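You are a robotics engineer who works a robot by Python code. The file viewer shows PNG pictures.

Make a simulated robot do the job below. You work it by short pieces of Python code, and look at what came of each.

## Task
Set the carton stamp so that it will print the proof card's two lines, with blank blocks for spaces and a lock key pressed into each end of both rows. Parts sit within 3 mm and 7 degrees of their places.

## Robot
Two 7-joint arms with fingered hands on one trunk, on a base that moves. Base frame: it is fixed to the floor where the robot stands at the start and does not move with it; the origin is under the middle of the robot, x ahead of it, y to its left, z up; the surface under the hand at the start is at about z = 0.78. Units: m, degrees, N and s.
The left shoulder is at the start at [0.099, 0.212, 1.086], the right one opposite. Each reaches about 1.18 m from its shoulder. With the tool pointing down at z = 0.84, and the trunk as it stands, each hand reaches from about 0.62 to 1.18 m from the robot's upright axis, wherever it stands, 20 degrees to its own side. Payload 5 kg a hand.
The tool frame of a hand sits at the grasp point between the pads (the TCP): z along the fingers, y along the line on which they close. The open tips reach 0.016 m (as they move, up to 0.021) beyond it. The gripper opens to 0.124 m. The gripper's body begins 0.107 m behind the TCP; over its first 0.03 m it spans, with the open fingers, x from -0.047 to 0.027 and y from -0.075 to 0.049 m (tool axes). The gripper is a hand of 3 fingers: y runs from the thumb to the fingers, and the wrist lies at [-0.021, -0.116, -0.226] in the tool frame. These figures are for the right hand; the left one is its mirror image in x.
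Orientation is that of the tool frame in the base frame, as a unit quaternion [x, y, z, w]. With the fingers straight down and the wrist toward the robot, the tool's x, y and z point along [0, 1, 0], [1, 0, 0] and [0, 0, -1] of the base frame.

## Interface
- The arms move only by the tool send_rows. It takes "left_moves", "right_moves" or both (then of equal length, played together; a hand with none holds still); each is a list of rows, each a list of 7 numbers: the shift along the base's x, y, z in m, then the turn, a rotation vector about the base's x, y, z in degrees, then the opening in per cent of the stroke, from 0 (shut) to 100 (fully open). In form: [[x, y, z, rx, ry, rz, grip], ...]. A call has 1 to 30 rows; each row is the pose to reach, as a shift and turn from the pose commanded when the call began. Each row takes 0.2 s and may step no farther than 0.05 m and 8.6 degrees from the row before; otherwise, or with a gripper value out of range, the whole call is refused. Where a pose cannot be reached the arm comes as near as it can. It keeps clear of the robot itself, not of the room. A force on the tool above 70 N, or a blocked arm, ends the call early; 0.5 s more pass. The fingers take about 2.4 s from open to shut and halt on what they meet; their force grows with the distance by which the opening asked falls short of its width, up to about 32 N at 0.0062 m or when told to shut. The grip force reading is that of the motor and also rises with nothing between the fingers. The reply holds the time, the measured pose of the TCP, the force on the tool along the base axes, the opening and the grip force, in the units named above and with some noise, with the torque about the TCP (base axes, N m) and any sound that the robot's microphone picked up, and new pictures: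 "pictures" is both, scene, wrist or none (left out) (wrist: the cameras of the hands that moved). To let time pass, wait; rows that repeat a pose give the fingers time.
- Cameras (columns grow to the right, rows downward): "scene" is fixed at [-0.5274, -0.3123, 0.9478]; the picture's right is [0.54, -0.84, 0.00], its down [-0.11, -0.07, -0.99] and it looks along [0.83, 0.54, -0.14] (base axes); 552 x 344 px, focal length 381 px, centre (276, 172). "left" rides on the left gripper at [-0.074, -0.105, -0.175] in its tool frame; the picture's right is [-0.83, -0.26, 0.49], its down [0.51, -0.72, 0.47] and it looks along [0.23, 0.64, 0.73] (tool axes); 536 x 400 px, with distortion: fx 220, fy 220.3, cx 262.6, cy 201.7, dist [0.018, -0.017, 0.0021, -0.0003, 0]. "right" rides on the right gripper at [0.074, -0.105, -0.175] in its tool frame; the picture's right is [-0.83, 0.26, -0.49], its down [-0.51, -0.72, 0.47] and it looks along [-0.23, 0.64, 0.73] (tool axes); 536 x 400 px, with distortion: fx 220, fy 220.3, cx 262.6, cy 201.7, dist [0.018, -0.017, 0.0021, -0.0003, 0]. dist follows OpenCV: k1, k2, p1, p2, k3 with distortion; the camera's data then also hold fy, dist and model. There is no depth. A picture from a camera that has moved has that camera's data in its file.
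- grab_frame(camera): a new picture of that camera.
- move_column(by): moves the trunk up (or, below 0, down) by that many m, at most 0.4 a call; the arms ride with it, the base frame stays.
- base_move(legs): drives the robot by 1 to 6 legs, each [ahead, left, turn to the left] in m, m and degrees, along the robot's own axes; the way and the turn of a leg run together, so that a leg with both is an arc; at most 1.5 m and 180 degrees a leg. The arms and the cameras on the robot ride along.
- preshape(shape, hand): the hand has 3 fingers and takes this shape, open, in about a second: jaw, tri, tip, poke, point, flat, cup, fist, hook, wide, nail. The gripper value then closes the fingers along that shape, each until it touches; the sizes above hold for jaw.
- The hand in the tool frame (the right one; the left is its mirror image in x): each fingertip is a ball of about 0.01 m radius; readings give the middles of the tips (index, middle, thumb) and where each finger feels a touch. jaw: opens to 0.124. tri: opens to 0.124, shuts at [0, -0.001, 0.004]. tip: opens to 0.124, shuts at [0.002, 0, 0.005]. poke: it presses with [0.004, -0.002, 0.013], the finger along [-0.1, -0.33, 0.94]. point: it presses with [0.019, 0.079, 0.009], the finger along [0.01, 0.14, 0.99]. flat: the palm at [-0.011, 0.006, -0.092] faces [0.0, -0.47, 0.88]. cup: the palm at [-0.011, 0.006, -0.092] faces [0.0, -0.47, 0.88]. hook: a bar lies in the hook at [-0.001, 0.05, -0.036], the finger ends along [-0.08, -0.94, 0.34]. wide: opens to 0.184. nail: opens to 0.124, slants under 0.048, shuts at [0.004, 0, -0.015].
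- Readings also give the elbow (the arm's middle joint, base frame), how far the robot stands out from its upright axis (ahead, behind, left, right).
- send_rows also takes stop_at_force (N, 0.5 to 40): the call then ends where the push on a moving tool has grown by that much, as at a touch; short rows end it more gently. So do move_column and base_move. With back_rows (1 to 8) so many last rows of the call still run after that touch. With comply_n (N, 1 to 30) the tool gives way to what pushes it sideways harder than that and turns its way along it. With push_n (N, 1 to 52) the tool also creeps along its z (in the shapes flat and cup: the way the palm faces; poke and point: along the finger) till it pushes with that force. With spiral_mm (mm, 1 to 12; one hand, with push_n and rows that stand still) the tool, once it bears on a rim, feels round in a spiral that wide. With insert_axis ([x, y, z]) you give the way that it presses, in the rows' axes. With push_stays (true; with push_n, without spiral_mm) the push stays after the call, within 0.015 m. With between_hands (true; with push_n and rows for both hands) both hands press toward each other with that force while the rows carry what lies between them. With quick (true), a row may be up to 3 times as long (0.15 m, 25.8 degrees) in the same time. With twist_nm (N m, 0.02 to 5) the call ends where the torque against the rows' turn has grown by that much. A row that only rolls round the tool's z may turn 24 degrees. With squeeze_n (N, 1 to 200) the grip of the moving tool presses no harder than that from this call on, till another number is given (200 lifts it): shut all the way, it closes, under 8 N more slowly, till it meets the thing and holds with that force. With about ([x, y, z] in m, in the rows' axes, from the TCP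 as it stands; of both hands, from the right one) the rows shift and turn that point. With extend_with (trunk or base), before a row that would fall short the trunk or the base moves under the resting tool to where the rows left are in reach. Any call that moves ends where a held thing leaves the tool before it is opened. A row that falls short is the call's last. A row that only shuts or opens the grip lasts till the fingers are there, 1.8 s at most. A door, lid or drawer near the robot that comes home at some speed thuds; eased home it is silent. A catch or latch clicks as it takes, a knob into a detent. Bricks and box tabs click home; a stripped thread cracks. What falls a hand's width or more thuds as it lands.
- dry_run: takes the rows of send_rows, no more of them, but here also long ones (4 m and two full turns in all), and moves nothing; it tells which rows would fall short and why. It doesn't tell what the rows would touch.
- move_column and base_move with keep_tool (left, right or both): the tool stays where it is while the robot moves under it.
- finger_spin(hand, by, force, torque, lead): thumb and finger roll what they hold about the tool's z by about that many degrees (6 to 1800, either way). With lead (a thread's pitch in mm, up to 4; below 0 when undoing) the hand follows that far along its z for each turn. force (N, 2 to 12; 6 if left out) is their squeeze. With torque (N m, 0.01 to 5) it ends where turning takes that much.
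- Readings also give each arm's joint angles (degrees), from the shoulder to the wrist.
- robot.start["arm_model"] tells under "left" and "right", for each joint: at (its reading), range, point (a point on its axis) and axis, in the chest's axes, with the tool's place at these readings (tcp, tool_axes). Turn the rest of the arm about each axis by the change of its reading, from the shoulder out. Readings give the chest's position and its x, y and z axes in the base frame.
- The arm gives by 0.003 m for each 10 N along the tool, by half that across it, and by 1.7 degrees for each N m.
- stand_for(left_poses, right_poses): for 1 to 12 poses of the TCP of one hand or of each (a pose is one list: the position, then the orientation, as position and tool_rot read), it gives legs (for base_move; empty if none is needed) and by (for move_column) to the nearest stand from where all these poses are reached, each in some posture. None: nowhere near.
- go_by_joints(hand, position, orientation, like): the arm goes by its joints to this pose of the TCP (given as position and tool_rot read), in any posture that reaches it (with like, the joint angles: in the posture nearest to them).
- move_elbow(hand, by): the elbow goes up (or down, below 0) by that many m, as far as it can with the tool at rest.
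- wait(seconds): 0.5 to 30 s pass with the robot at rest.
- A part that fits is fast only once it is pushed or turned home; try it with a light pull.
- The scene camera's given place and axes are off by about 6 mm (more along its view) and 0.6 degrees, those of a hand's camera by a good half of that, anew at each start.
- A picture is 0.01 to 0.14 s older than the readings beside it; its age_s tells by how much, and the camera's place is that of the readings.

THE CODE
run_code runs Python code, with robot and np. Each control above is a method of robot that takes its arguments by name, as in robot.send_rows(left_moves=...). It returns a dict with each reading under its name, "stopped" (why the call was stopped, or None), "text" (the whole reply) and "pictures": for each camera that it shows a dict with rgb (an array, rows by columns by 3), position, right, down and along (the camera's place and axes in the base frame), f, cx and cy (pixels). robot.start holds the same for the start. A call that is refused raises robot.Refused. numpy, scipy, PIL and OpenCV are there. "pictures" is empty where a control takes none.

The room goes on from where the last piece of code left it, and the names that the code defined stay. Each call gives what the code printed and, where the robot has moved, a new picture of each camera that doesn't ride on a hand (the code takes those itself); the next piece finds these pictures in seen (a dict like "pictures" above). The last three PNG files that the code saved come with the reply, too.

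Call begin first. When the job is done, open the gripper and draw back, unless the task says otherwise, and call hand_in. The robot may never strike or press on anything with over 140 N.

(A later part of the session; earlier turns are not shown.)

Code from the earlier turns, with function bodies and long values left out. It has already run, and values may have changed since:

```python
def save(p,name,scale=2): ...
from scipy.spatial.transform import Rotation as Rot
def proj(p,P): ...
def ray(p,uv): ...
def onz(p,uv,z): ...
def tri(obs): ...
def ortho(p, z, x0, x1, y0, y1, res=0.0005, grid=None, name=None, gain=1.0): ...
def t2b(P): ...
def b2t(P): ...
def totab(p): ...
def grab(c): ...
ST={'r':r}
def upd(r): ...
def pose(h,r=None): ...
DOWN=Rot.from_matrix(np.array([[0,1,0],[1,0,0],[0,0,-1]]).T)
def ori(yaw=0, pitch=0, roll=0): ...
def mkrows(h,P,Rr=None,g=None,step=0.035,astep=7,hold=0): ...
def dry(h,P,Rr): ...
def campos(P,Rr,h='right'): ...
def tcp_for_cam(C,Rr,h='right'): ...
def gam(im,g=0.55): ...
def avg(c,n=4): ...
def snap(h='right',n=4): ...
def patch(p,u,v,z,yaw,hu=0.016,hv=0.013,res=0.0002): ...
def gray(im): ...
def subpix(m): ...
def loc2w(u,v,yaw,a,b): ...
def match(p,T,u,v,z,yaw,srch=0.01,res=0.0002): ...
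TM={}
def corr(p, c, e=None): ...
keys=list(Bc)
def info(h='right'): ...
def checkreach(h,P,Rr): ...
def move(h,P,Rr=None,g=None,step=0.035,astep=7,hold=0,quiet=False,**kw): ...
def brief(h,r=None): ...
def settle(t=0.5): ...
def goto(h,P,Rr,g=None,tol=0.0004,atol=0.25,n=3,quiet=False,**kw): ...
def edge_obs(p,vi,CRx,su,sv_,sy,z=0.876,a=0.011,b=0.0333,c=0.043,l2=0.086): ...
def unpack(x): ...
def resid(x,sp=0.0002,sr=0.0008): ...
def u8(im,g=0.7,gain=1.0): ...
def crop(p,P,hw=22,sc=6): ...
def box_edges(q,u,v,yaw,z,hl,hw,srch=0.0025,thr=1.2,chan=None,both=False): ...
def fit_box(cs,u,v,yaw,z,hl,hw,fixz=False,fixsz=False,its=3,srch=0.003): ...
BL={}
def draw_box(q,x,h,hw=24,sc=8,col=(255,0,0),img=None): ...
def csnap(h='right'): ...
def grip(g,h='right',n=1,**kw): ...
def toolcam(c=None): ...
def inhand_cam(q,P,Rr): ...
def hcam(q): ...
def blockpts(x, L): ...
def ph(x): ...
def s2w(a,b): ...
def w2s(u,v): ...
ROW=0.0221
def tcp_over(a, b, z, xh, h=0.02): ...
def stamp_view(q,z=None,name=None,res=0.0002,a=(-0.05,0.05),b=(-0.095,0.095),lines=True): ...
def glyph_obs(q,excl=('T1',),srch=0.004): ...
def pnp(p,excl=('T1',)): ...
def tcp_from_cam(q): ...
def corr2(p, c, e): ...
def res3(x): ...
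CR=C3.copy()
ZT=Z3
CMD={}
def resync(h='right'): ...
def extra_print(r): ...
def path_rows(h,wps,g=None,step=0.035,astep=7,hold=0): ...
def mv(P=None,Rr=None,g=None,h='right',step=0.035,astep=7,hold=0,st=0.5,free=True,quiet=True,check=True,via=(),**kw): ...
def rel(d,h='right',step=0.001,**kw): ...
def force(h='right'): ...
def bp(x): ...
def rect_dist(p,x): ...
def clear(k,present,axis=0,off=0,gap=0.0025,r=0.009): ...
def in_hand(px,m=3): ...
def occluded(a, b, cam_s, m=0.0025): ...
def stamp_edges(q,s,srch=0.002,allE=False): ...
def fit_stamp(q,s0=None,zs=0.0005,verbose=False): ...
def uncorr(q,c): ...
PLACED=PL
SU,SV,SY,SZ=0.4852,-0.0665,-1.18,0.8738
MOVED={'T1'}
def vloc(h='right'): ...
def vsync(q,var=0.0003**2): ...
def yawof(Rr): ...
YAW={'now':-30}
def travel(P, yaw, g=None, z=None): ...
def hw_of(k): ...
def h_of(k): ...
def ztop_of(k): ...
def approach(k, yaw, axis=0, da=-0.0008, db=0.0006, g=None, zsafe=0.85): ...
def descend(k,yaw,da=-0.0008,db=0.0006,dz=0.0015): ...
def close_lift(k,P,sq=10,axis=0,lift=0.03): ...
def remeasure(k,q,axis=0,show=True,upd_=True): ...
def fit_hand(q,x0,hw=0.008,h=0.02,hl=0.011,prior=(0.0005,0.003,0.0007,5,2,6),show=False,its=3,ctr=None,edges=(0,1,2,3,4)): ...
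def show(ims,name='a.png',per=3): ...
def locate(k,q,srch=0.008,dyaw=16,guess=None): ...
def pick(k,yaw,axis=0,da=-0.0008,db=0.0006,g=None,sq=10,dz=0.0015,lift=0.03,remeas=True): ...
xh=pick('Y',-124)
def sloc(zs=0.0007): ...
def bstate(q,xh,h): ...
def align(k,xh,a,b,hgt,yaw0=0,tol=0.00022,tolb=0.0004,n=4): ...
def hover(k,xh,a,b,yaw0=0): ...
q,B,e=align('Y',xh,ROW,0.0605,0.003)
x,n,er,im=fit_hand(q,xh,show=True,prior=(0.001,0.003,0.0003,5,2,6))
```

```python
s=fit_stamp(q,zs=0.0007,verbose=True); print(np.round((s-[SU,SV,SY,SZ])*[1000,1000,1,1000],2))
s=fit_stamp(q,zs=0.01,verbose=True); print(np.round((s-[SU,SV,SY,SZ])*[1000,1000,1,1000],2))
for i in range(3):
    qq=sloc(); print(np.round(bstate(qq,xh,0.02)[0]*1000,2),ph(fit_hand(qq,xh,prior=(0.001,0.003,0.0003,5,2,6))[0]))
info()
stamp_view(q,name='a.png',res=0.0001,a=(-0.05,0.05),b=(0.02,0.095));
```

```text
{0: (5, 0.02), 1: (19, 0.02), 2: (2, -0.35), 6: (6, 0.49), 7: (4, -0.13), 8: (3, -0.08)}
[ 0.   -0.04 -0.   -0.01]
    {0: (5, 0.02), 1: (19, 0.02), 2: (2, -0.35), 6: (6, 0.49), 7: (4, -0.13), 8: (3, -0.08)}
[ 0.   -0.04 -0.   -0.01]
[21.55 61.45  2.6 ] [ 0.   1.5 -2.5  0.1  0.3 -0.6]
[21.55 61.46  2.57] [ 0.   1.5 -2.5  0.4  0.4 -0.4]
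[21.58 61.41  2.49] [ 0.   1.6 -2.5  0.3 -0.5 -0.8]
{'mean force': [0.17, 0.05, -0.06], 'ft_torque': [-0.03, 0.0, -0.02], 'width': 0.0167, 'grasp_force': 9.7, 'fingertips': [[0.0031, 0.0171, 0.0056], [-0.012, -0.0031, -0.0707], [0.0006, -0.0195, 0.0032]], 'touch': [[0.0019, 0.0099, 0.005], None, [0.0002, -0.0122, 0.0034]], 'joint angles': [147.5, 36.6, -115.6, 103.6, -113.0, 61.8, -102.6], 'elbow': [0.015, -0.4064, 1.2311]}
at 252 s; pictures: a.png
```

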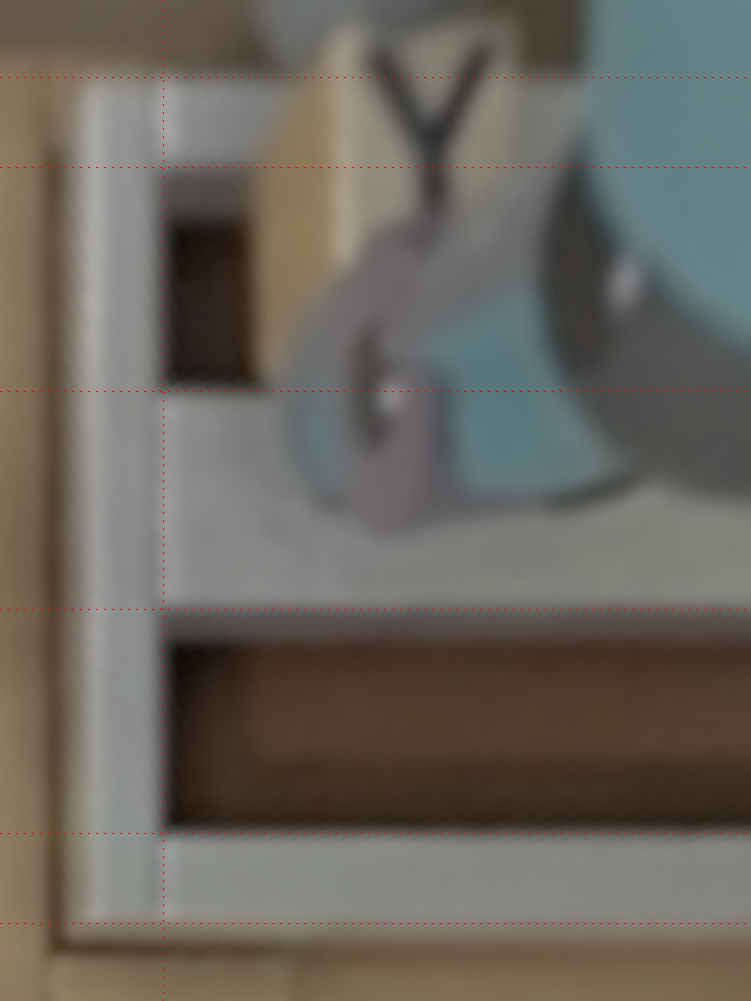

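```python
def thumb_on_frame():
    t=ST['r'].get('right_touch')
    return bool(t and t[2] and t[2][2]>0.0052), bool(t and t[0] and t[0][2]>0.0072)
def insert(k,xh,a,b,depth=0.0022,maxit=14,fixb=False):
    h=h_of(k); flip=1
    for i in range(maxit):
        q=sloc(); B,e=bstate(q,xh,h); F=force(); th=thumb_on_frame()
        print('  ins',np.round(B*1000,2),np.round(e,1),'F',np.round(F,1),'tips on frame',th,ST['r']['right_width'])
        if ST['r']['right_width']<0.012: raise Exception('lost the block')
        if B[2]<-depth or (any(th) and B[2]<-0.0003): return True,q,B
        da=a-B[0]; db=b-B[1]
        if F[2]>1.3:
            if abs(da)<0.0002: da=0.0004*flip; flip=-flip*1.5
            d=[np.clip(da*1.2,-0.001,0.001),db if abs(db)>0.0004 else 0,0.0004 if F[2]>3 else 0]
        else:
            if B[2]<-0.0008: da=0
            dz=-min(0.002,max(0.0008,B[2]-0.0008)) if B[2]>0 else -0.001
            d=[da if abs(da)>0.00015 else 0,db if abs(db)>(0.0004 if fixb else 0.0007) else 0,dz]
        rel([*loc2w(0,0,SY,d[0],d[1]),d[2]],free=False,step=0.001)
    return False,q,B
xh=np.array([-0.0001,0.0013,-0.0025,0.6,-0.5,-0.3])
ok,q,B=insert('Y',xh,ROW,0.0605); print(ok)
x,n,er,im=fit_hand(q,xh,show=True,prior=(0.001,0.003,0.0003,5,2,6)); print(ph(x),n,er,ST['r']['right_width'])
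show([im,stamp_view(q)],per=2)
```

```text
ins [21.31 62.18  2.54] [-0.3 -0.3 -0.6] F [ 0.1  0.1 -0.1] tips on frame (False, False) 0.0167
  ins [22.93 59.63  0.27] [-0.4 -0.4 -0.6] F [-0.5  0.   0.1] tips on frame (False, False) 0.0163
  ins [21.56 60.62 -0.61] [-0.3 -0.4 -0.6] F [-0.2 -0.2 -0.1] tips on frame (False, False) 0.0163
  ins [21.93 61.45 -1.43] [-0.3 -0.5 -0.7] F [-0.8 -0.1 -0.1] tips on frame (False, False) 0.0163
  ins [22.12 59.96 -2.49] [-0.4 -0.4 -0.7] F [-0.4  0.3 -0.1] tips on frame (False, False) 0.0149
True
[-0.   1.3 -2.5 -0.9  3.7 -0.1] 28 0.43344345952468105 0.0149
at 257 s; pictures: scene, a.png
```

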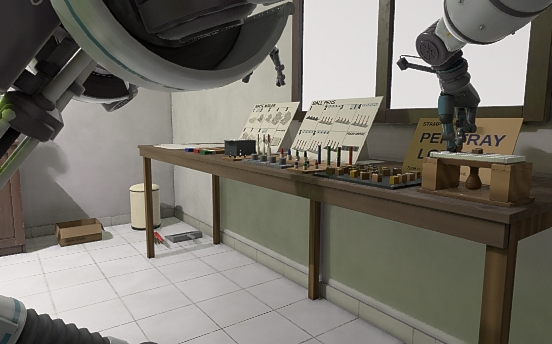

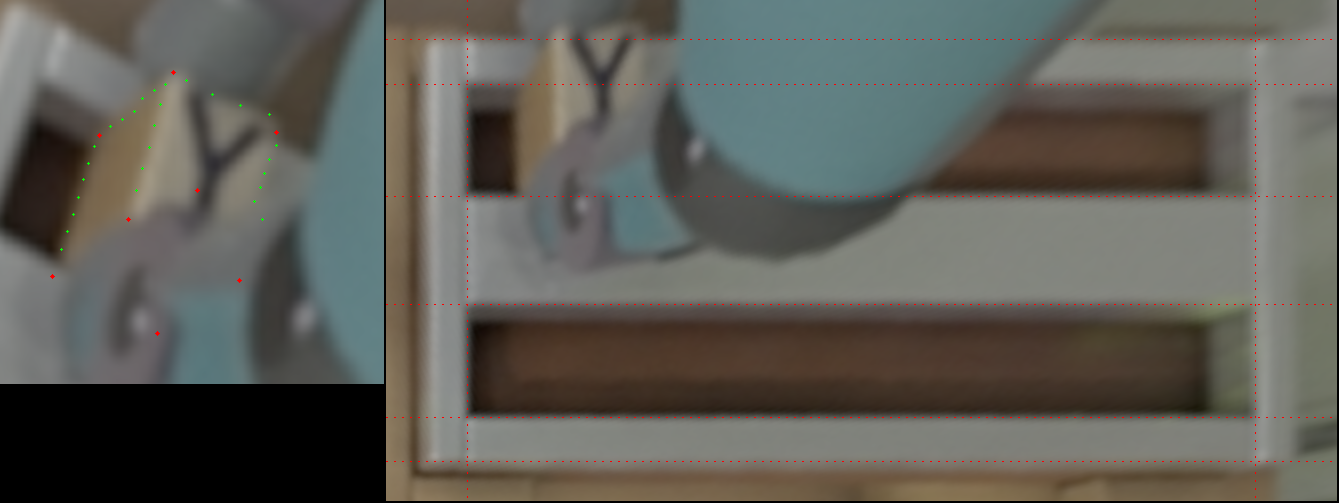

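```python
def release(k,a,b,g=19):
    grip(g,n=2); settle(); print(' released',brief('right'),ST['r'].get('right_touch'))
    PLACED[k]=(a,b)
    qa=sloc()
    rel([0,0,0.03],step=0.008,free=False)
    return qa
def seated(k,q,a,b,yaw0=0):
    P,H=tcp_from_cam(q); c=H.inv().apply(np.array([*s2w(a,b),SZ-0.0085+h_of(k)])-P); yw=H.as_euler('ZYX',degrees=True)
    y,n,e,im=fit_hand(q,[*c,(SY-yw[0]+90)%180-90,0,0],hw=hw_of(k),h=0.009,prior=(0.0002,0.003,0.004,3,0.5,0.5),show=True,ctr=c,edges=(0,1,4))
    W=P+H.apply(y[:3]); print(' seated',k,np.round(np.array([*w2s(W[0],W[1]),W[2]-SZ])*1000,1),np.round(y[3:]+[yw[0]-SY-yaw0,0,0],1),n,round(e,2))
    return im,np.array([*w2s(W[0],W[1]),W[2]-SZ])
qa=release('Y',ROW,B[1])
im,W=seated('Y',qa,ROW,B[1])
travel([0.50,-0.13,0.925],0); q=sloc()
show([im,stamp_view(q)],per=2)
```

```text
released r t=259.2 P=[510.4  -7.4 894.7] ypr=[-2.3  0.1 -0.2] F=[ 0.1 -0.1 -0.4] w=0.0245 gf=0.0 None
 seated Y [22.1 60.8 11.4] [-2.2 -0.1 -0.1] 16 0.21
at 263 s; pictures: scene, a.png
```

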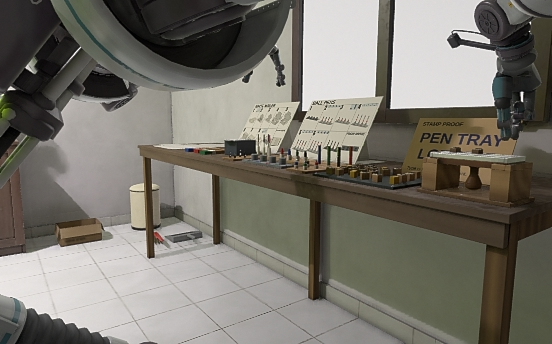

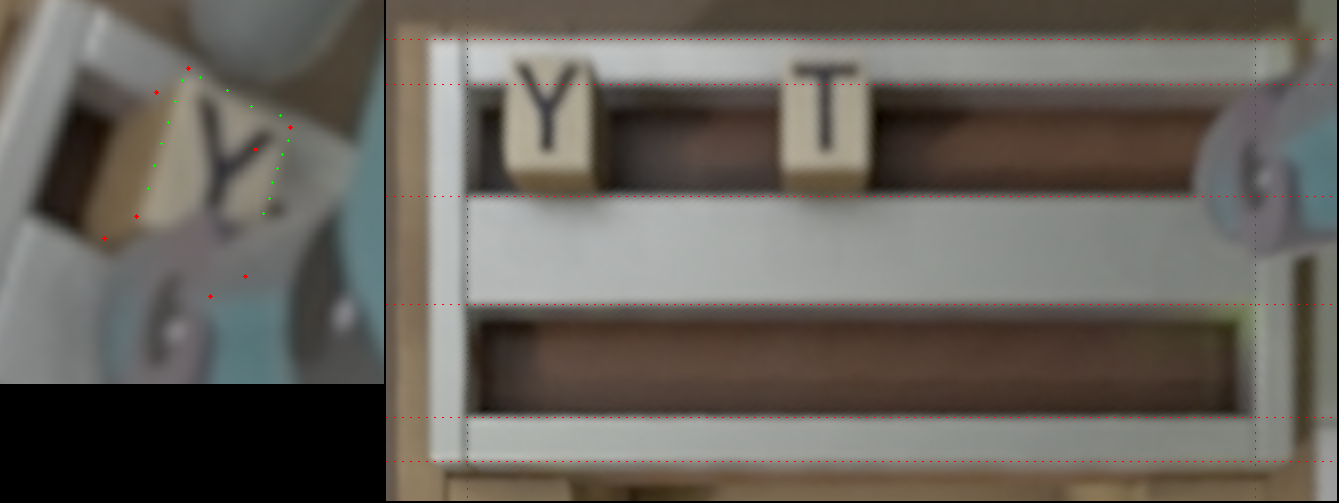

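```python
def survey(q,ks=None):
    for k in ks or list(PLACED):
        if k not in TM: continue
        a,b=PLACED[k]; w=s2w(a,b); px=proj(q,[*w,SZ+0.012])
        if in_hand(px,8): continue
        u,v,s=match(q,TM[k],w[0],w[1],SZ+0.0119,SY,0.004); ab=w2s(u,v)
        print('  survey',k,np.round(ab*1000,2),round(s,2))
        if s>0.8: PLACED[k]=(a,ab[1])
survey(q)
def align(k,xh,a,b,hgt,yaw0=0,tol=0.0003,tolb=0.0004,n=3):
    h=h_of(k)
    for i in range(n+1):
        q=sloc(); vsync(q,0.0002**2); B,e=bstate(q,xh,h); err=np.array([a,b,hgt])-B
        print('  align',np.round(B*1000,2),np.round(e,1),'stamp dev',np.round((ST['sfit']-[SU,SV,SY,SZ])*[1000,1000,1,1000],1))
        if (abs(err[0])<tol and abs(err[1])<tolb and abs(err[2])<0.001 and abs(e[0])<0.7) or i==n: break
        P,H=tcp_from_cam(q)
        Rr=ori(SY+yaw0-xh[3]) if (abs(e[0])>0.6) else CMD['right'][1]
        Bw=np.array([*s2w(a,b),SZ+hgt]); Pt=Bw-(Rr*DOWN.inv()).apply(blockpts(xh,np.array([0,0,-h])))
        d=Pt-P; d=np.where(np.abs(d)<0.0012,0.65*d,d-0.00042*np.sign(d))
        if mv(P+d,Rr,step=0.004 if hgt<0.015 else 0.008,free=False,**({'stop_at_force':2.5} if hgt<0.015 and d[2]<-0.003 else {})):
            raise Exception('touched while aligning')
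    return q,B,e
def insert(k,xh,a,b,depth=0.0022,maxit=14,tolb=0.0006):
    h=h_of(k); flip=1
    for i in range(maxit):
        q=sloc(); B,e=bstate(q,xh,h); F=force(); th=thumb_on_frame()
        print('  ins',np.round(B*1000,2),np.round(e,1),'F',np.round(F,1),'tips on frame',th,ST['r']['right_width'])
        if ST['r']['right_width']<0.010: raise Exception('lost the block')
        if B[2]<-depth or (any(th) and B[2]<-0.0003): return True,q,B
        da=a-B[0]; db=b-B[1]
        if F[2]>1.3:
            if B[2]>0.0015: return False,q,B
            if abs(da)<0.0002: da=0.0004*flip; flip=-flip*1.5
            d=[np.clip(da,-0.001,0.001),0.65*db if abs(db)>0.0004 else 0,0.0004 if F[2]>3 else 0]
        else:
            if B[2]<-0.0008: da=0
            dz=-min(0.002,max(0.0008,B[2]-0.0008)) if B[2]>0 else -0.001
            d=[0.65*da if abs(da)>0.00015 else 0,0.65*db if abs(db)>tolb else 0,dz]
        rel([*loc2w(0,0,SY,d[0],d[1]),d[2]],free=False,step=0.001)
    return False,q,B
xh=pick('R',0,dz=0.0012)
```

```text
survey T1 [21.87  7.81] 0.98
  survey Y [21.96 59.69] 0.96
R hover [579.4 342.6 832.7] [0.5 0.3 0.1] n 5
 seen R [579.  346.2 179.7] shift [ 0.   0.3 -0.9] 26 0.39
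 down err [-0.14  0.79  0.49] yaw err 0.32 n 5 F [ 0.2 -0.1  0.2] None
 seen R [579.1 346.1 180.4] shift [0.1 0.1 0.2] 28 0.46
 grip 0.0197 9.3 [[0.0018, 0.0122, 0.0047], None, [0.0, -0.0109, 0.0026]] [[0.0015, 0.0191, 0.0049], [-0.0133, -0.004, -0.0707], [-0.0005, -0.0191, 0.0025]]
 in hand [ 0.7  0.1 -1.6  0.7 -1.1  0.1] 26 0.39 w 0.0197
at 275 s; pictures: scene, a.png
```

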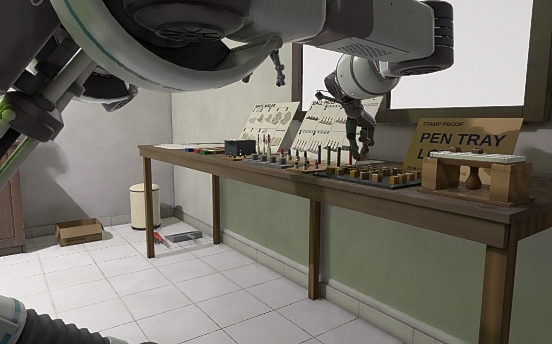

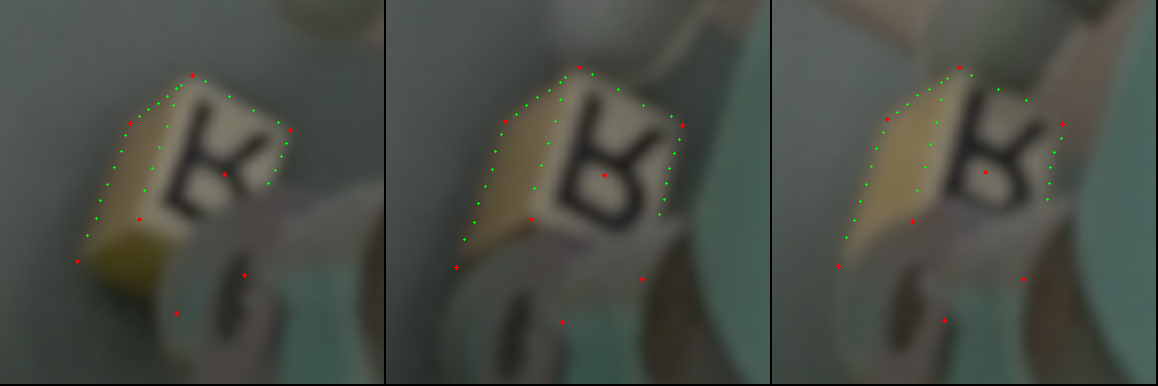

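```python
def refit(k,xh):
    q=csnap(); x,n,er,im=fit_hand(q,xh,hw=hw_of(k),h=h_of(k),show=True,prior=(0.001,0.003,0.0002,5,2,6)); print(' in hand',ph(x),n,round(er,2),ST['r']['right_width']); return x,im
travel([0.50,0.17,0.925],-60,z=0.925)
x1,im1=refit('R',xh)
travel([0.50,0.08,0.925],-150)
x2,im2=refit('R',xh)
xh=(xh+x1+x2)/3
hover('R',xh,ROW,0.0253,yaw0=-180)
q,B,e=align('R',xh,ROW,0.0253,0.016,yaw0=-180,n=1)
x3,im3=refit('R',xh)
show([im1,im2,im3]); stamp_view(q,name='b.png'); print(ST['r']['right_joint angles'])
```

```text
in hand [ 0.6  0.  -1.6  1.6 -1.5  1. ] 26 0.55 0.0197
 in hand [ 0.7 -0.1 -1.6 -1.2 -1.1 -0.8] 20 0.43 0.0197
  align [25.31 28.6  19.73] [ 0.  -1.3 -0. ] stamp dev [-1.2  0.6 -0.   0.5]
  align [22.39 25.24 20.14] [ 0.  -1.2 -0.1] stamp dev [-0.5 -0.6  0.  -0.4]
  align [22.41 25.25 20.18] [ 0.  -1.2 -0.1] stamp dev [-0.5 -0.6  0.  -0.4]
  align [20.96 25.22 15.81] [ 0.  -1.2 -0. ] stamp dev [-0.1 -0.1 -0.1  0.1]
 in hand [  0.3   0.7  -1.6 -12.9  -1.5  -6.4] 17 0.62 0.0197
[142.1, 14.8, -124.3, 53.1, -39.3, 109.4, 32.3]
at 286 s; pictures: scene, a.png, b.png
```

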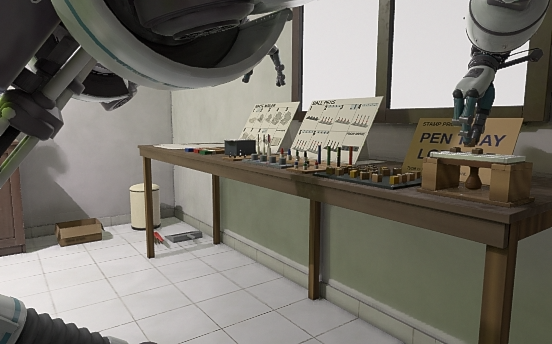

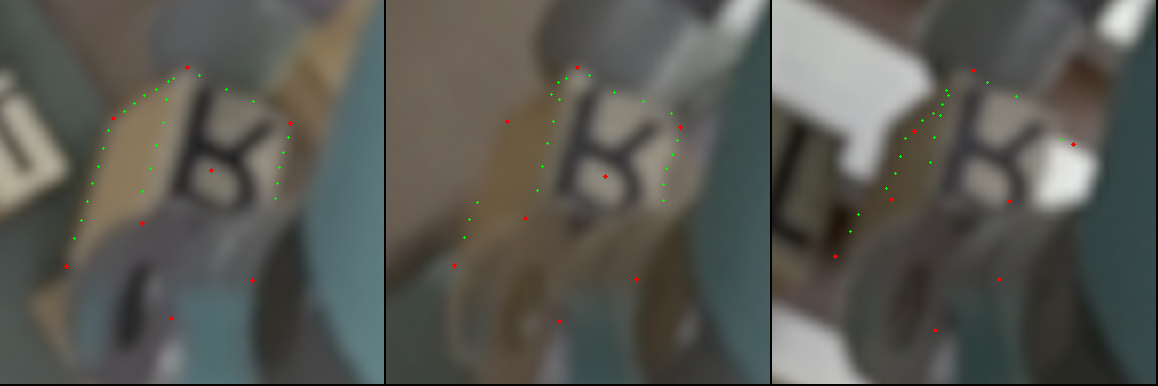

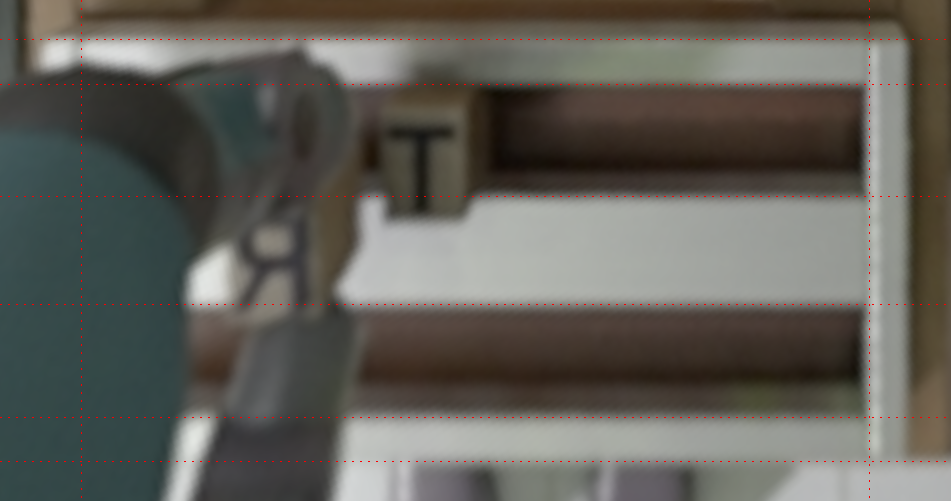

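```python
q,B,e=align('R',xh,ROW,0.0253,0.004,yaw0=-180,n=1)
ok,q,B=insert('R',xh,ROW,0.0253); print(ok)
ims=[u8(crop(hcam(q),[0,0,-0.008],24,8))]
if ok:
    qa=release('R',ROW,B[1]); ims.append(u8(crop(hcam(qa),[0,0,-0.008],24,8)))
    travel([0.50,-0.13,0.93],0); q=sloc(); survey(q)
show(ims); stamp_view(q,name='b.png');
```

```text
align [21.01 25.22 15.88] [ 0.  -1.2 -0. ] stamp dev [-0.1 -0.1 -0.1  0. ]
  align [21.33 25.43  4.45] [ 0.  -1.3 -0. ] stamp dev [-1.3 -0.2 -0.  -0.1]
  ins [21.36 25.44  4.48] [ 0.  -1.3 -0. ] F [-0.1  0.2  0. ] tips on frame (False, False) 0.0197
  ins [21.89 25.96  2.13] [-0.  -1.3 -0.1] F [0.1 0.4 0. ] tips on frame (False, False) 0.0197
  ins [22.62 25.44  0.44] [ 0.  -1.4  0. ] F [-0.  -0.2  0.1] tips on frame (False, False) 0.0197
  ins [22.64 25.47  0.6 ] [ 0.  -1.4  0. ] F [0.3 0.2 0.1] tips on frame (False, False) 0.0197
  ins [21.8  25.42  0.1 ] [ 0.  -1.2  0.1] F [0.6 0.3 0.4] tips on frame (False, False) 0.0196
  ins [21.91 25.33 -0.43] [ 0.  -1.2  0.1] F [ 1.2 -0.   1.4] tips on frame (False, False) 0.0196
  ins [22.04 25.35 -1.5 ] [-0.  -1.3 -0. ] F [ 1.1 -0.2  0. ] tips on frame (False, False) 0.0196
  ins [22.32 25.37 -2.42] [-0.  -1.3  0.1] F [0.5 0.2 0.4] tips on frame (False, False) 0.0196
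True
 released r t=295.6 P=[507.  -43.2 893.2] ypr=[1.785e+02 1.000e-01 1.000e-01] F=[-0.2  0.4  0.2] w=0.0265 gf=0.0 [[0.0017, 0.0112, 0.0035], None, [-0.0004, -0.011, 0.0033]]
  survey T1 [21.71  6.08] 0.98
  survey Y [22.03 59.68] 0.95
  survey R [22.03 23.75] 0.98
at 304 s; pictures: scene, a.png, b.png
```

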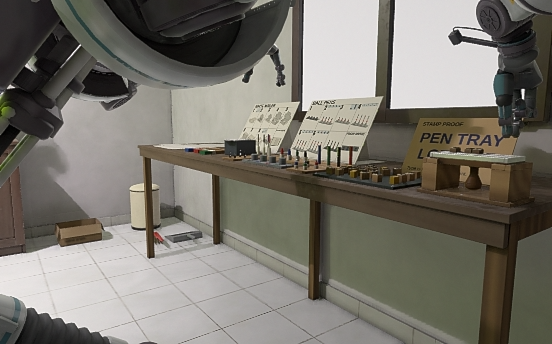

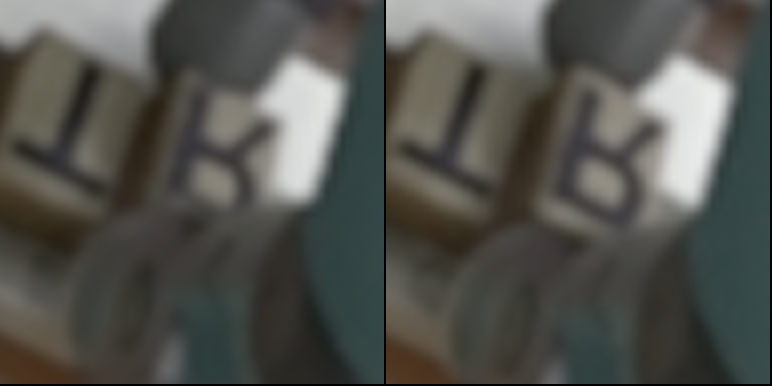

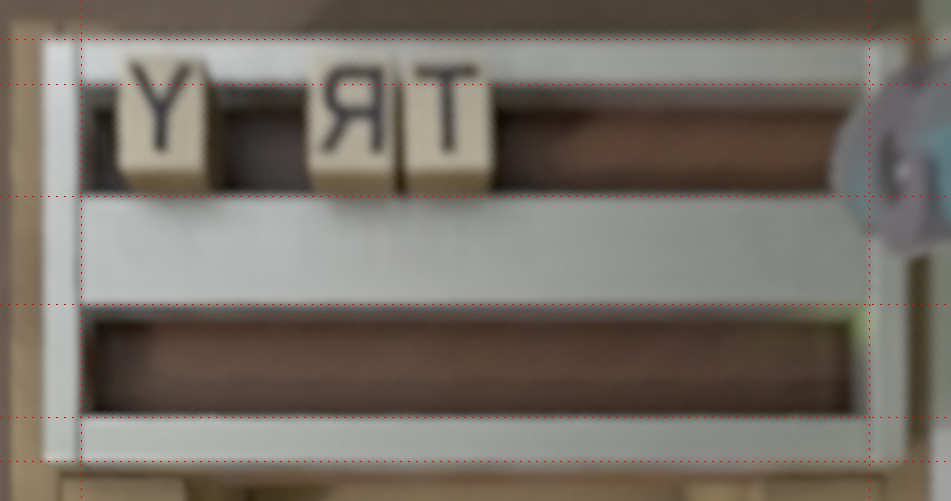

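```python
xh=pick('b1',0,db=-0.0012,dz=0.0013)
```

```text
b1 hover [440.  303.2 831.5] [-2.8  0.3  0.1] n 2
 seen b1 [439.9 304.6  -2.2] shift [ 0.  -0.1  0.8] 27 0.26
 down err [-1.07 -1.17  1.17] yaw err -0.16 n 1 F [0.1 0.2 0.5] None
 seen b1 [440.1 303.9  -3.5] shift [ 0.2 -0.8 -0.8] 26 0.14
 grip 0.0193 10.0 [[0.0023, 0.0094, 0.0045], None, [-0.0004, -0.0116, 0.0028]] [[0.0029, 0.0171, 0.0056], [-0.0125, -0.0048, -0.0677], [-0.0002, -0.0195, 0.0028]]
 in hand [-0.6 -1.  -2.5  3.3 -3.6  2.2] 19 0.12 w 0.0195
at 314 s; pictures: scene, a.png
```

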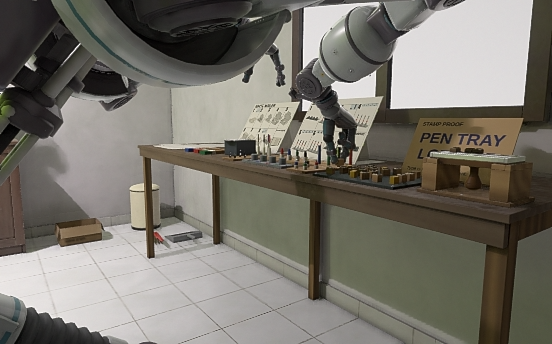

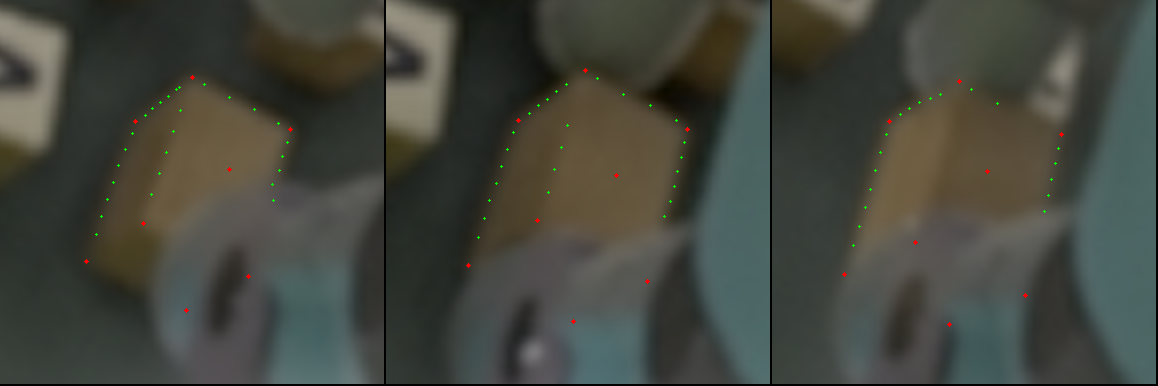

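```python
def hand_for(xh,yaw0,gain=0.7):
    Hb=Rot.from_euler('ZYX',[xh[3],gain*xh[4],gain*xh[5]],degrees=True)
    return Rot.from_euler('z',SY+yaw0,degrees=True)*Hb.inv()*DOWN
def align(k,xh,a,b,hgt,yaw0=0,tol=0.0003,tolb=0.0004,n=3):
    h=h_of(k)
    for i in range(n+1):
        q=sloc(); vsync(q,0.0002**2); B,e=bstate(q,xh,h); err=np.array([a,b,hgt])-B
        Rt=hand_for(xh,yaw0); ang=np.degrees((Rt*CMD['right'][1].inv()).magnitude())
        print('  align',np.round(B*1000,2),np.round(e,1),'stamp dev',np.round((ST['sfit']-[SU,SV,SY,SZ])*[1000,1000,1,1000],1))
        if (abs(err[0])<tol and abs(err[1])<tolb and abs(err[2])<0.001 and ang<0.8) or i==n: break
        P,H=tcp_from_cam(q)
        Rr=Rt if ang>0.7 else CMD['right'][1]
        Bw=np.array([*s2w(a,b),SZ+hgt]); Pt=Bw-(Rr*DOWN.inv()).apply(blockpts(xh,np.array([0,0,-h])))
        d=Pt-P; d=np.where(np.abs(d)<0.0012,0.65*d,d-0.00042*np.sign(d))
        if mv(P+d,Rr,step=0.004 if hgt<0.015 else 0.008,free=False,**({'stop_at_force':2.5} if hgt<0.015 and d[2]<-0.003 else {})):
            raise Exception('touched while aligning')
    return q,B,e
def release(k,a,b,g=23):
    grip(g,n=2); settle(); print(' released',brief('right'),ST['r'].get('right_touch'))
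    PLACED[k]=(a,b)
    qa=sloc()
    rel([0,0,0.03],step=0.006,free=False)
    return qa
def hc(q): return u8(crop(hcam(q),[0,0,-0.008],28,7))
travel([0.46,0.20,0.87],-30,z=0.87)
x1,im1=refit('b1',xh)
travel([0.52,0.17,0.925],-100)
x2,im2=refit('b1',xh)
show([im1,im2])
```

```text
in hand [-0.6 -0.6 -2.5  3.6 -3.5  0.3] 21 0.35 0.0195
 in hand [-0.5 -0.6 -2.5  4.8 -6.8 -2.2] 17 0.28 0.0194
at 319 s; pictures: scene, a.png
```

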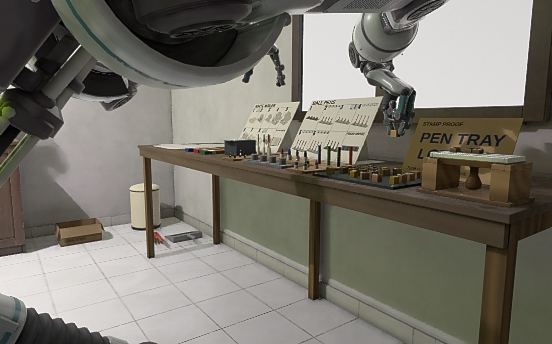

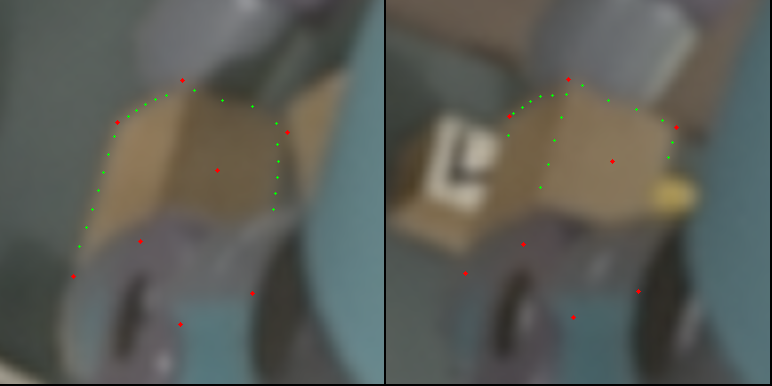

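```python
xh=(xh+x1)/2; print(ph(xh))
hover('b1',xh,ROW,-0.0115,yaw0=-180)
q,B,e=align('b1',xh,ROW,-0.0115,0.004,yaw0=-180,n=2)
ims=[hc(q)]
ok,q,B=insert('b1',xh,ROW,-0.0115,depth=0.0018); print(ok)
ims.append(hc(q)); show(ims)
```

```text
[-0.6 -0.8 -2.5  3.5 -3.5  1.3]
  align [21.93 -9.06 18.99] [ 0.1 -3.6  1. ] stamp dev [-0.1  0.8 -0.1  0.3]
  align [ 22.25 -11.14  19.72] [ 0.2 -0.8  0.6] stamp dev [ 0.6 -0.3 -0.1  1.2]
  align [ 22.25 -11.14  19.73] [ 0.2 -0.8  0.6] stamp dev [ 0.6 -0.3 -0.1  1.2]
  align [ 23.21 -12.58   4.39] [-0.  -0.8  0.7] stamp dev [0.8 0.6 0.  0.6]
  align [ 22.46 -12.02   4.57] [ 0.  -0.9  0.6] stamp dev [-0.5 -0.7  0.   0. ]
  ins [ 22.47 -12.03   4.57] [ 0.  -0.9  0.6] F [-0.1 -0.1  0.3] tips on frame (False, False) 0.0195
  ins [ 22.   -11.09   2.72] [ 0.1 -0.8  0.6] F [ 0.1 -0.2 -0.1] tips on frame (False, False) 0.0195
  ins [ 22.52 -10.89   1.71] [ 0.1 -0.7  0.6] F [0.5 0.  0.5] tips on frame (False, False) 0.0197
  ins [ 22.45 -10.97   0.6 ] [ 0.1 -0.8  0.6] F [ 0.4 -0.1 -0. ] tips on frame (False, False) 0.0197
  ins [ 22.47 -11.02  -0.22] [ 0.2 -0.7  0.6] F [-0.3  0.1  0.3] tips on frame (False, False) 0.0197
  ins [ 22.9  -12.38  -0.7 ] [ 0.1 -0.8  0.6] F [0.  0.1 0.4] tips on frame (False, False) 0.0197
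  ins [ 21.95 -10.87  -1.6 ] [ 0.2 -0.9  0.7] F [1.2 0.5 2.9] tips on frame (False, False) 0.0197
  ins [ 21.99 -10.9   -1.51] [ 0.2 -0.9  0.7] F [0.8 0.2 2.6] tips on frame (False, False) 0.0198
  ins [ 21.87 -11.11  -1.43] [ 0.1 -0.8  0.6] F [2.2 0.9 2.6] tips on frame (False, False) 0.0199
  ins [ 21.85 -11.15  -1.49] [ 0.1 -0.8  0.6] F [2.  0.6 2.5] tips on frame (False, False) 0.0199
  ins [ 21.83 -11.14  -1.48] [ 0.2 -0.8  0.6] F [2.  0.7 2.5] tips on frame (False, False) 0.0199
  ins [ 21.88 -11.14  -1.45] [ 0.1 -0.8  0.6] F [1.7 1.1 2.5] tips on frame (False, False) 0.0199
  ins [ 22.27 -11.46  -1.34] [ 0.1 -0.8  0.5] F [-0.2  0.7  2.6] tips on frame (False, False) 0.0199
  ins [ 22.93 -11.46  -1.41] [ 0.1 -0.9  0.6] F [-1.1 -0.   2.7] tips on frame (False, False) 0.0199
False
at 341 s; pictures: scene, a.png
```

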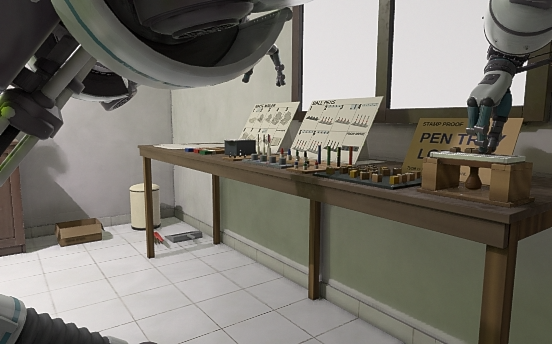

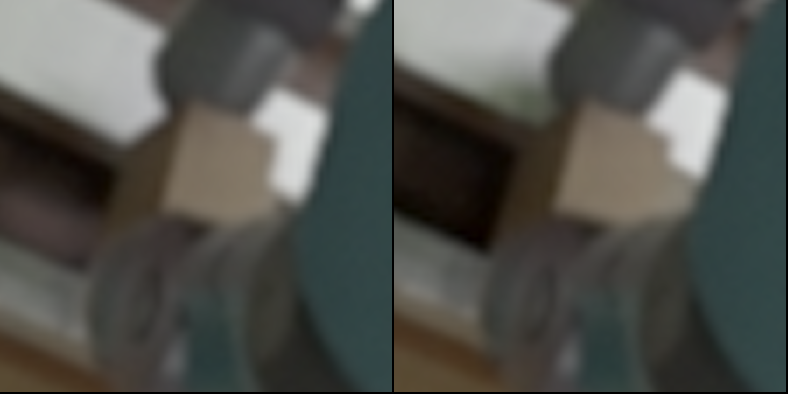

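```python
for i in range(4):
    settle(); print(ST['r'].get('right_touch'),np.round(force(),1),ST['r']['right_ft_torque'])
q=sloc(); print(bstate(q,xh,h_of('b1')))
q8=corr(snap('right',8),CR)
show([u8(crop(hcam(q8),[0,0,-0.012],24,14),0.55,1.2)]); stamp_view(q,name='b.png',res=0.0001,a=(-0.01,0.05),b=(-0.06,0.02));
```

```text
[[0.0035, 0.0127, 0.0074], None, [0.0003, -0.0108, 0.0032]] [-0.1  0.1  3.1] [0.01, 0.06, 0.05]
[[0.0025, 0.0132, 0.0067], None, [0.0014, -0.0108, 0.0025]] [0.2 0.  2.5] [0.05, 0.03, -0.01]
[[0.0036, 0.0138, 0.007], None, [0.0015, -0.011, 0.0032]] [0.2 0.  2.4] [0.02, 0.05, -0.01]
[[0.0037, 0.0132, 0.0071], None, [0.0016, -0.0108, 0.0025]] [0.3 0.5 2.6] [-0.04, 0.02, 0.01]
(array([ 0.02278051, -0.01146539, -0.00135742]), array([ 0.06902699, -0.86191972,  0.61486062]))
at 343 s; pictures: scene, a.png, b.png
```

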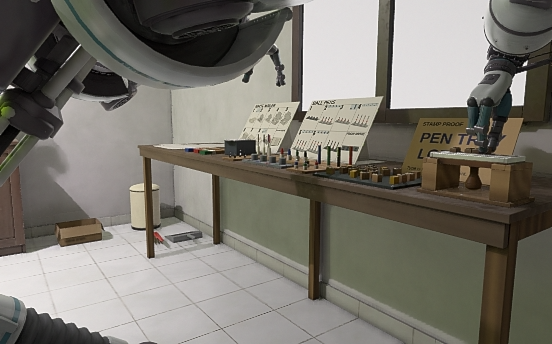

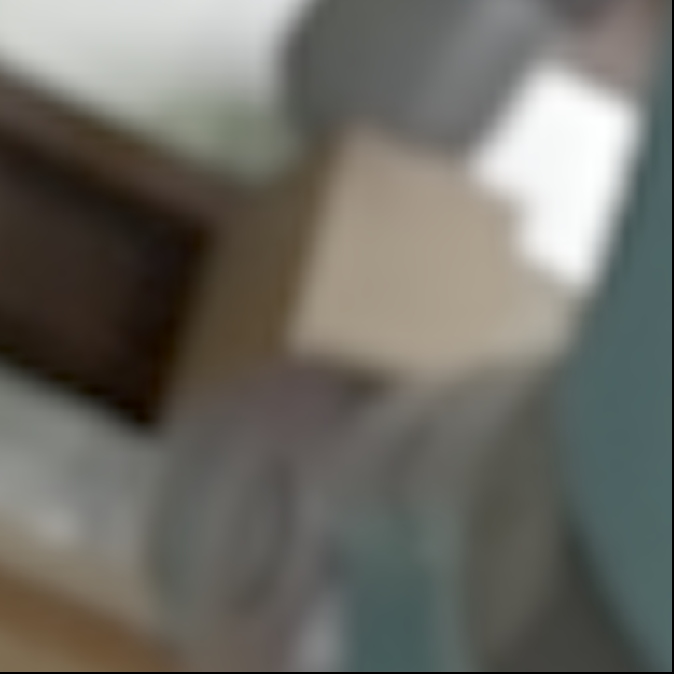

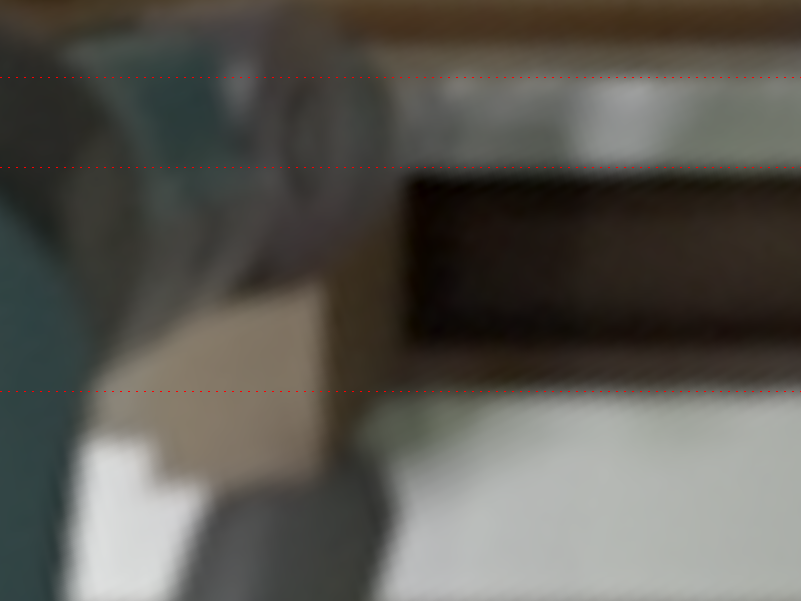

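```python
rel([*loc2w(0,0,SY,-0.0003,0),0.0008],free=False); q=sloc(); B,e=bstate(q,xh,h_of('b1')); print(np.round(B*1000,2),np.round(force(),1))
qa=release('b1',ROW,B[1])
travel([0.50,-0.13,0.93],0); q=sloc(); survey(q)
show([hc(qa),stamp_view(q)])
```

```text
[ 22.77 -11.61  -0.75] [ 0.7 -0.5  1.6]
 released r t=345.5 P=[505.6 -80.  893.2] ypr=[175.4   2.5  -0.6] F=[ 0.1 -0.2  1.1] w=0.0292 gf=0.0 [[0.0048, 0.0266, 0.0173], None, None]
  survey T1 [21.75  6.58] 0.98
  survey Y [22.04 59.72] 0.95
  survey R [21.99 23.82] 0.97
at 355 s; pictures: scene, a.png
```

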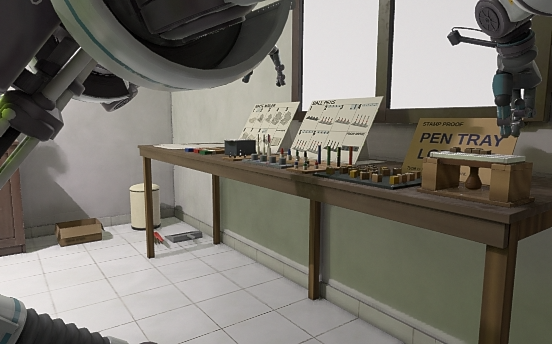

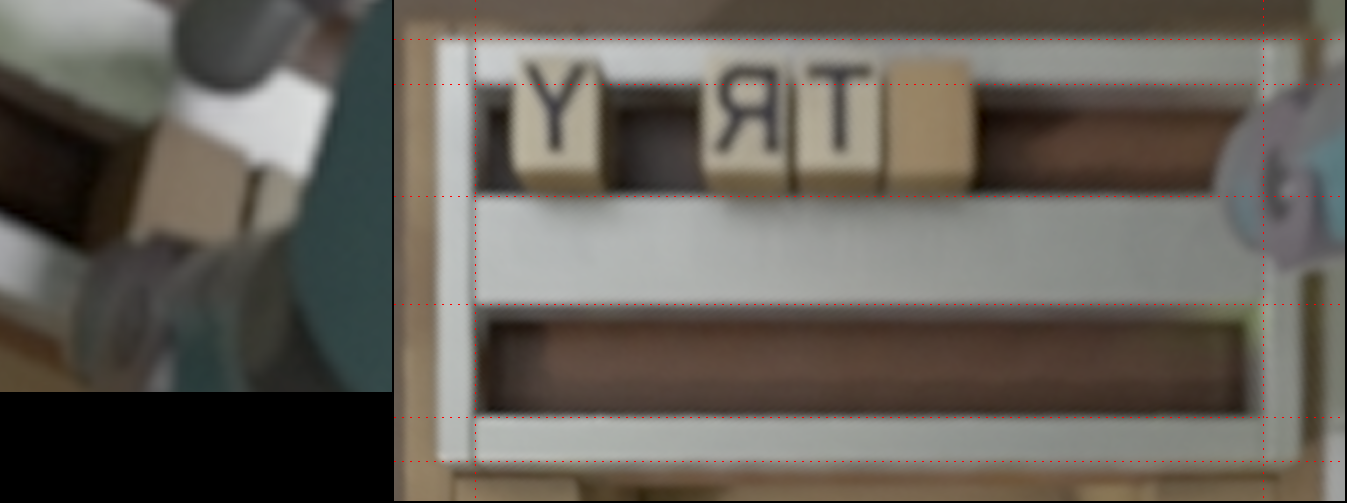

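```python
def touches(n=2):
    T=[]
    for i in range(n):
        if i: settle()
        t=ST['r'].get('right_touch')
        if t and t[0] and t[2]: T.append([*t[0],*t[2]])
    return np.mean(T,0) if T else None
def insert(k,xh,a,b,depth=0.0022,maxit=16,tolb=0.0006):
    h=h_of(k); flip=1; T0=touches(3)
    for i in range(maxit):
        q=sloc(); B,e=bstate(q,xh,h); F=force(); th=(0,0)
        if F[2]>1.0:
            T=touches(3)-T0; F=force(); th=(round((T[1]+T[2])*707,1),round((-T[4]+T[5])*707,1))
        print('  ins',np.round(B*1000,2),np.round(e,1),'F',np.round(F,1),'tip shift',*th,ST['r']['right_width'])
        if ST['r']['right_width']<0.010: raise Exception('lost the block')
        if B[2]<-depth or (max(th)>max(1.1,0.7*F[2]) and B[2]<-0.0003): return True,q,B
        da=a-B[0]; db=b-B[1]
        if F[2]>1.3:
            if B[2]>0.0015: return False,q,B
            if abs(da)<0.0002: da=0.0004*flip; flip=-flip*1.5
            d=[np.clip(da,-0.001,0.001),0.65*db if abs(db)>0.0004 else 0,0.0004 if F[2]>3 else 0]
        else:
            if B[2]<-0.0008: da=0
            dz=-min(0.002,max(0.0008,B[2]-0.0008)) if B[2]>0 else -0.0008
            d=[0.65*da if abs(da)>0.00015 else 0,0.65*db if abs(db)>tolb else 0,dz]
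        rel([*loc2w(0,0,SY,d[0],d[1]),d[2]],free=False,step=0.001)
    return False,q,B
def put(k,xh,a,b,yaw0=0,depth=0.0022,look=True,g=23):
    hover(k,xh,a,b,yaw0)
    q,B,e=align(k,xh,a,b,0.004,yaw0,n=2); ims=[hc(q)]
    ok,q,B=insert(k,xh,a,b,depth); ims.append(hc(q))
    if not ok: show(ims); raise Exception('not in')
    if force()[2]>1.5: rel([0,0,0.0006],free=False)
    qa=release(k,a,B[1],g); ims.append(hc(qa)); show(ims)
    if look: overview()
def overview(name='b.png'):
    travel([0.50,-0.14,0.93],0,z=max(0.93,CMD['right'][0][2])); q=sloc(); survey(q); stamp_view(q,name=name); return q
CLEARPOS=[0.525,0.185,0.86]
def steady(k,xh,yaw=None):
    # second look at the held block over a bare part of the mat
    yaw=YAW['now'] if yaw is None else yaw
    d=np.array(loc2w(0,0,yaw,0.035,-0.015))
    travel([0.525-d[0],0.172-d[1],0.85],yaw,z=max(0.85,CMD['right'][0][2]))
    x1,im=refit(k,xh); show([im],'c.png'); return x1
xh=pick('A',-80,dz=0.0010,g=21)
x1=steady('A',xh,-20)
```

```text
A hover [434.3 341.4 833.2] [-80.3   0.   -0.3] n 10
 seen A [438.5 341.2 -81. ] shift [-0.1  0.2 -0.8] 28 0.2
 down err [ 0.58 -0.48  0.91] yaw err 0.2 n 9 F [ 0.   0.  -0.1] None
 seen A [438.7 340.8 -80.6] shift [ 0.2 -0.3 -0.1] 28 0.18
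 grip 0.0185 10.2 [[0.0026, 0.0111, 0.005], None, [0.0, -0.0108, 0.0028]] [[0.0023, 0.0179, 0.004], [-0.0126, -0.0039, -0.0702], [-0.0001, -0.0194, 0.0026]]
 in hand [ 0.1  0.5 -1.9  2.6 -0.6 -0.1] 28 0.28 w 0.0185
 in hand [ 0.1  0.8 -1.9  2.1 -0.7 -0.6] 27 0.25 0.0185
at 368 s; pictures: scene, a.png, c.png
```

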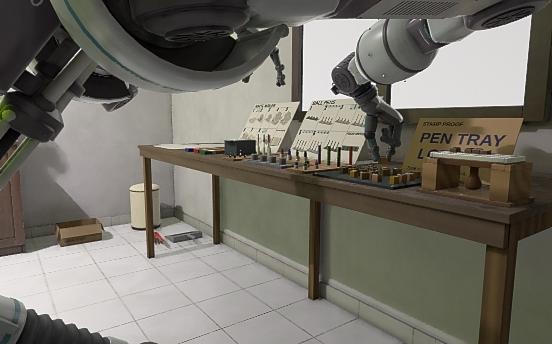

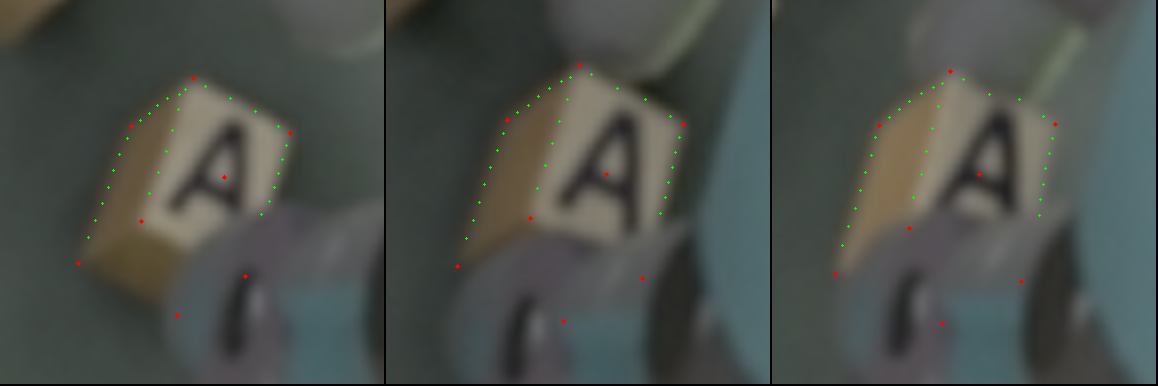

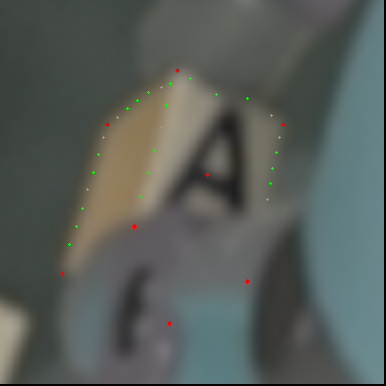

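```python
xh=(xh+x1)/2
put('A',xh,ROW,0.0420)
```

```text
align [21.71 38.75 20.82] [-0.3 -0.3 -0.5] stamp dev [ 1.5 -0.5  0.  -0.6]
  align [22.09 41.67 18.95] [-0.3 -0.3 -0.5] stamp dev [-0.   0.3  0.   1.5]
  align [22.04 41.6  20.14] [-0.3 -0.3 -0.6] stamp dev [ 0.6 -0.7 -0.   0.3]
  align [22.05 41.59 20.09] [-0.3 -0.3 -0.6] stamp dev [ 0.6 -0.7 -0.   0.4]
  align [21.8  42.69  3.22] [-0.3 -0.3 -0.5] stamp dev [ 1.4 -0.3  0.1  1.5]
  align [21.76 42.71  3.55] [-0.3 -0.3 -0.5] stamp dev [ 1.4 -0.4  0.1  1.3]
  ins [21.7  42.71  3.62] [-0.3 -0.3 -0.5] F [-0.1 -0.3 -0.6] tip shift 0 0 0.0171
  ins [22.55 42.13  2.48] [-0.3 -0.3 -0.5] F [-0.1  0.1 -0.2] tip shift 0 0 0.0171
  ins [22.34 42.25  0.7 ] [-0.3 -0.3 -0.4] F [-0.5 -0.2  0.5] tip shift 0 0 0.0171
  ins [21.96 42.26 -0.21] [-0.3 -0.2 -0.5] F [-0.8 -0.1  0.9] tip shift -0.3 0.6 0.0171
  ins [21.72 42.22 -1.22] [-0.3 -0.4 -0.5] F [-0.8 -0.   0.6] tip shift 0 0 0.0172
  ins [21.58 42.25 -2.18] [-0.3 -0.2 -0.5] F [-0.5  0.5  0.1] tip shift 0 0 0.0172
  ins [21.85 41.78 -3.07] [-0.2 -0.3 -0.5] F [-1.1  0.4  0.2] tip shift 0 0 0.0172
 released r t=386.7 P=[509.1 -24.7 893.9] ypr=[-3.8  0.3 -0.1] F=[-0.2  0.   0. ] w=0.0272 gf=0.1 None
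  survey T1 [21.66  6.65] 0.98
  survey Y [21.84 59.75] 0.95
  survey R [21.95 23.78] 0.98
  survey A [21.76 43.35] 0.97
at 391 s; pictures: scene, a.png, b.png
```

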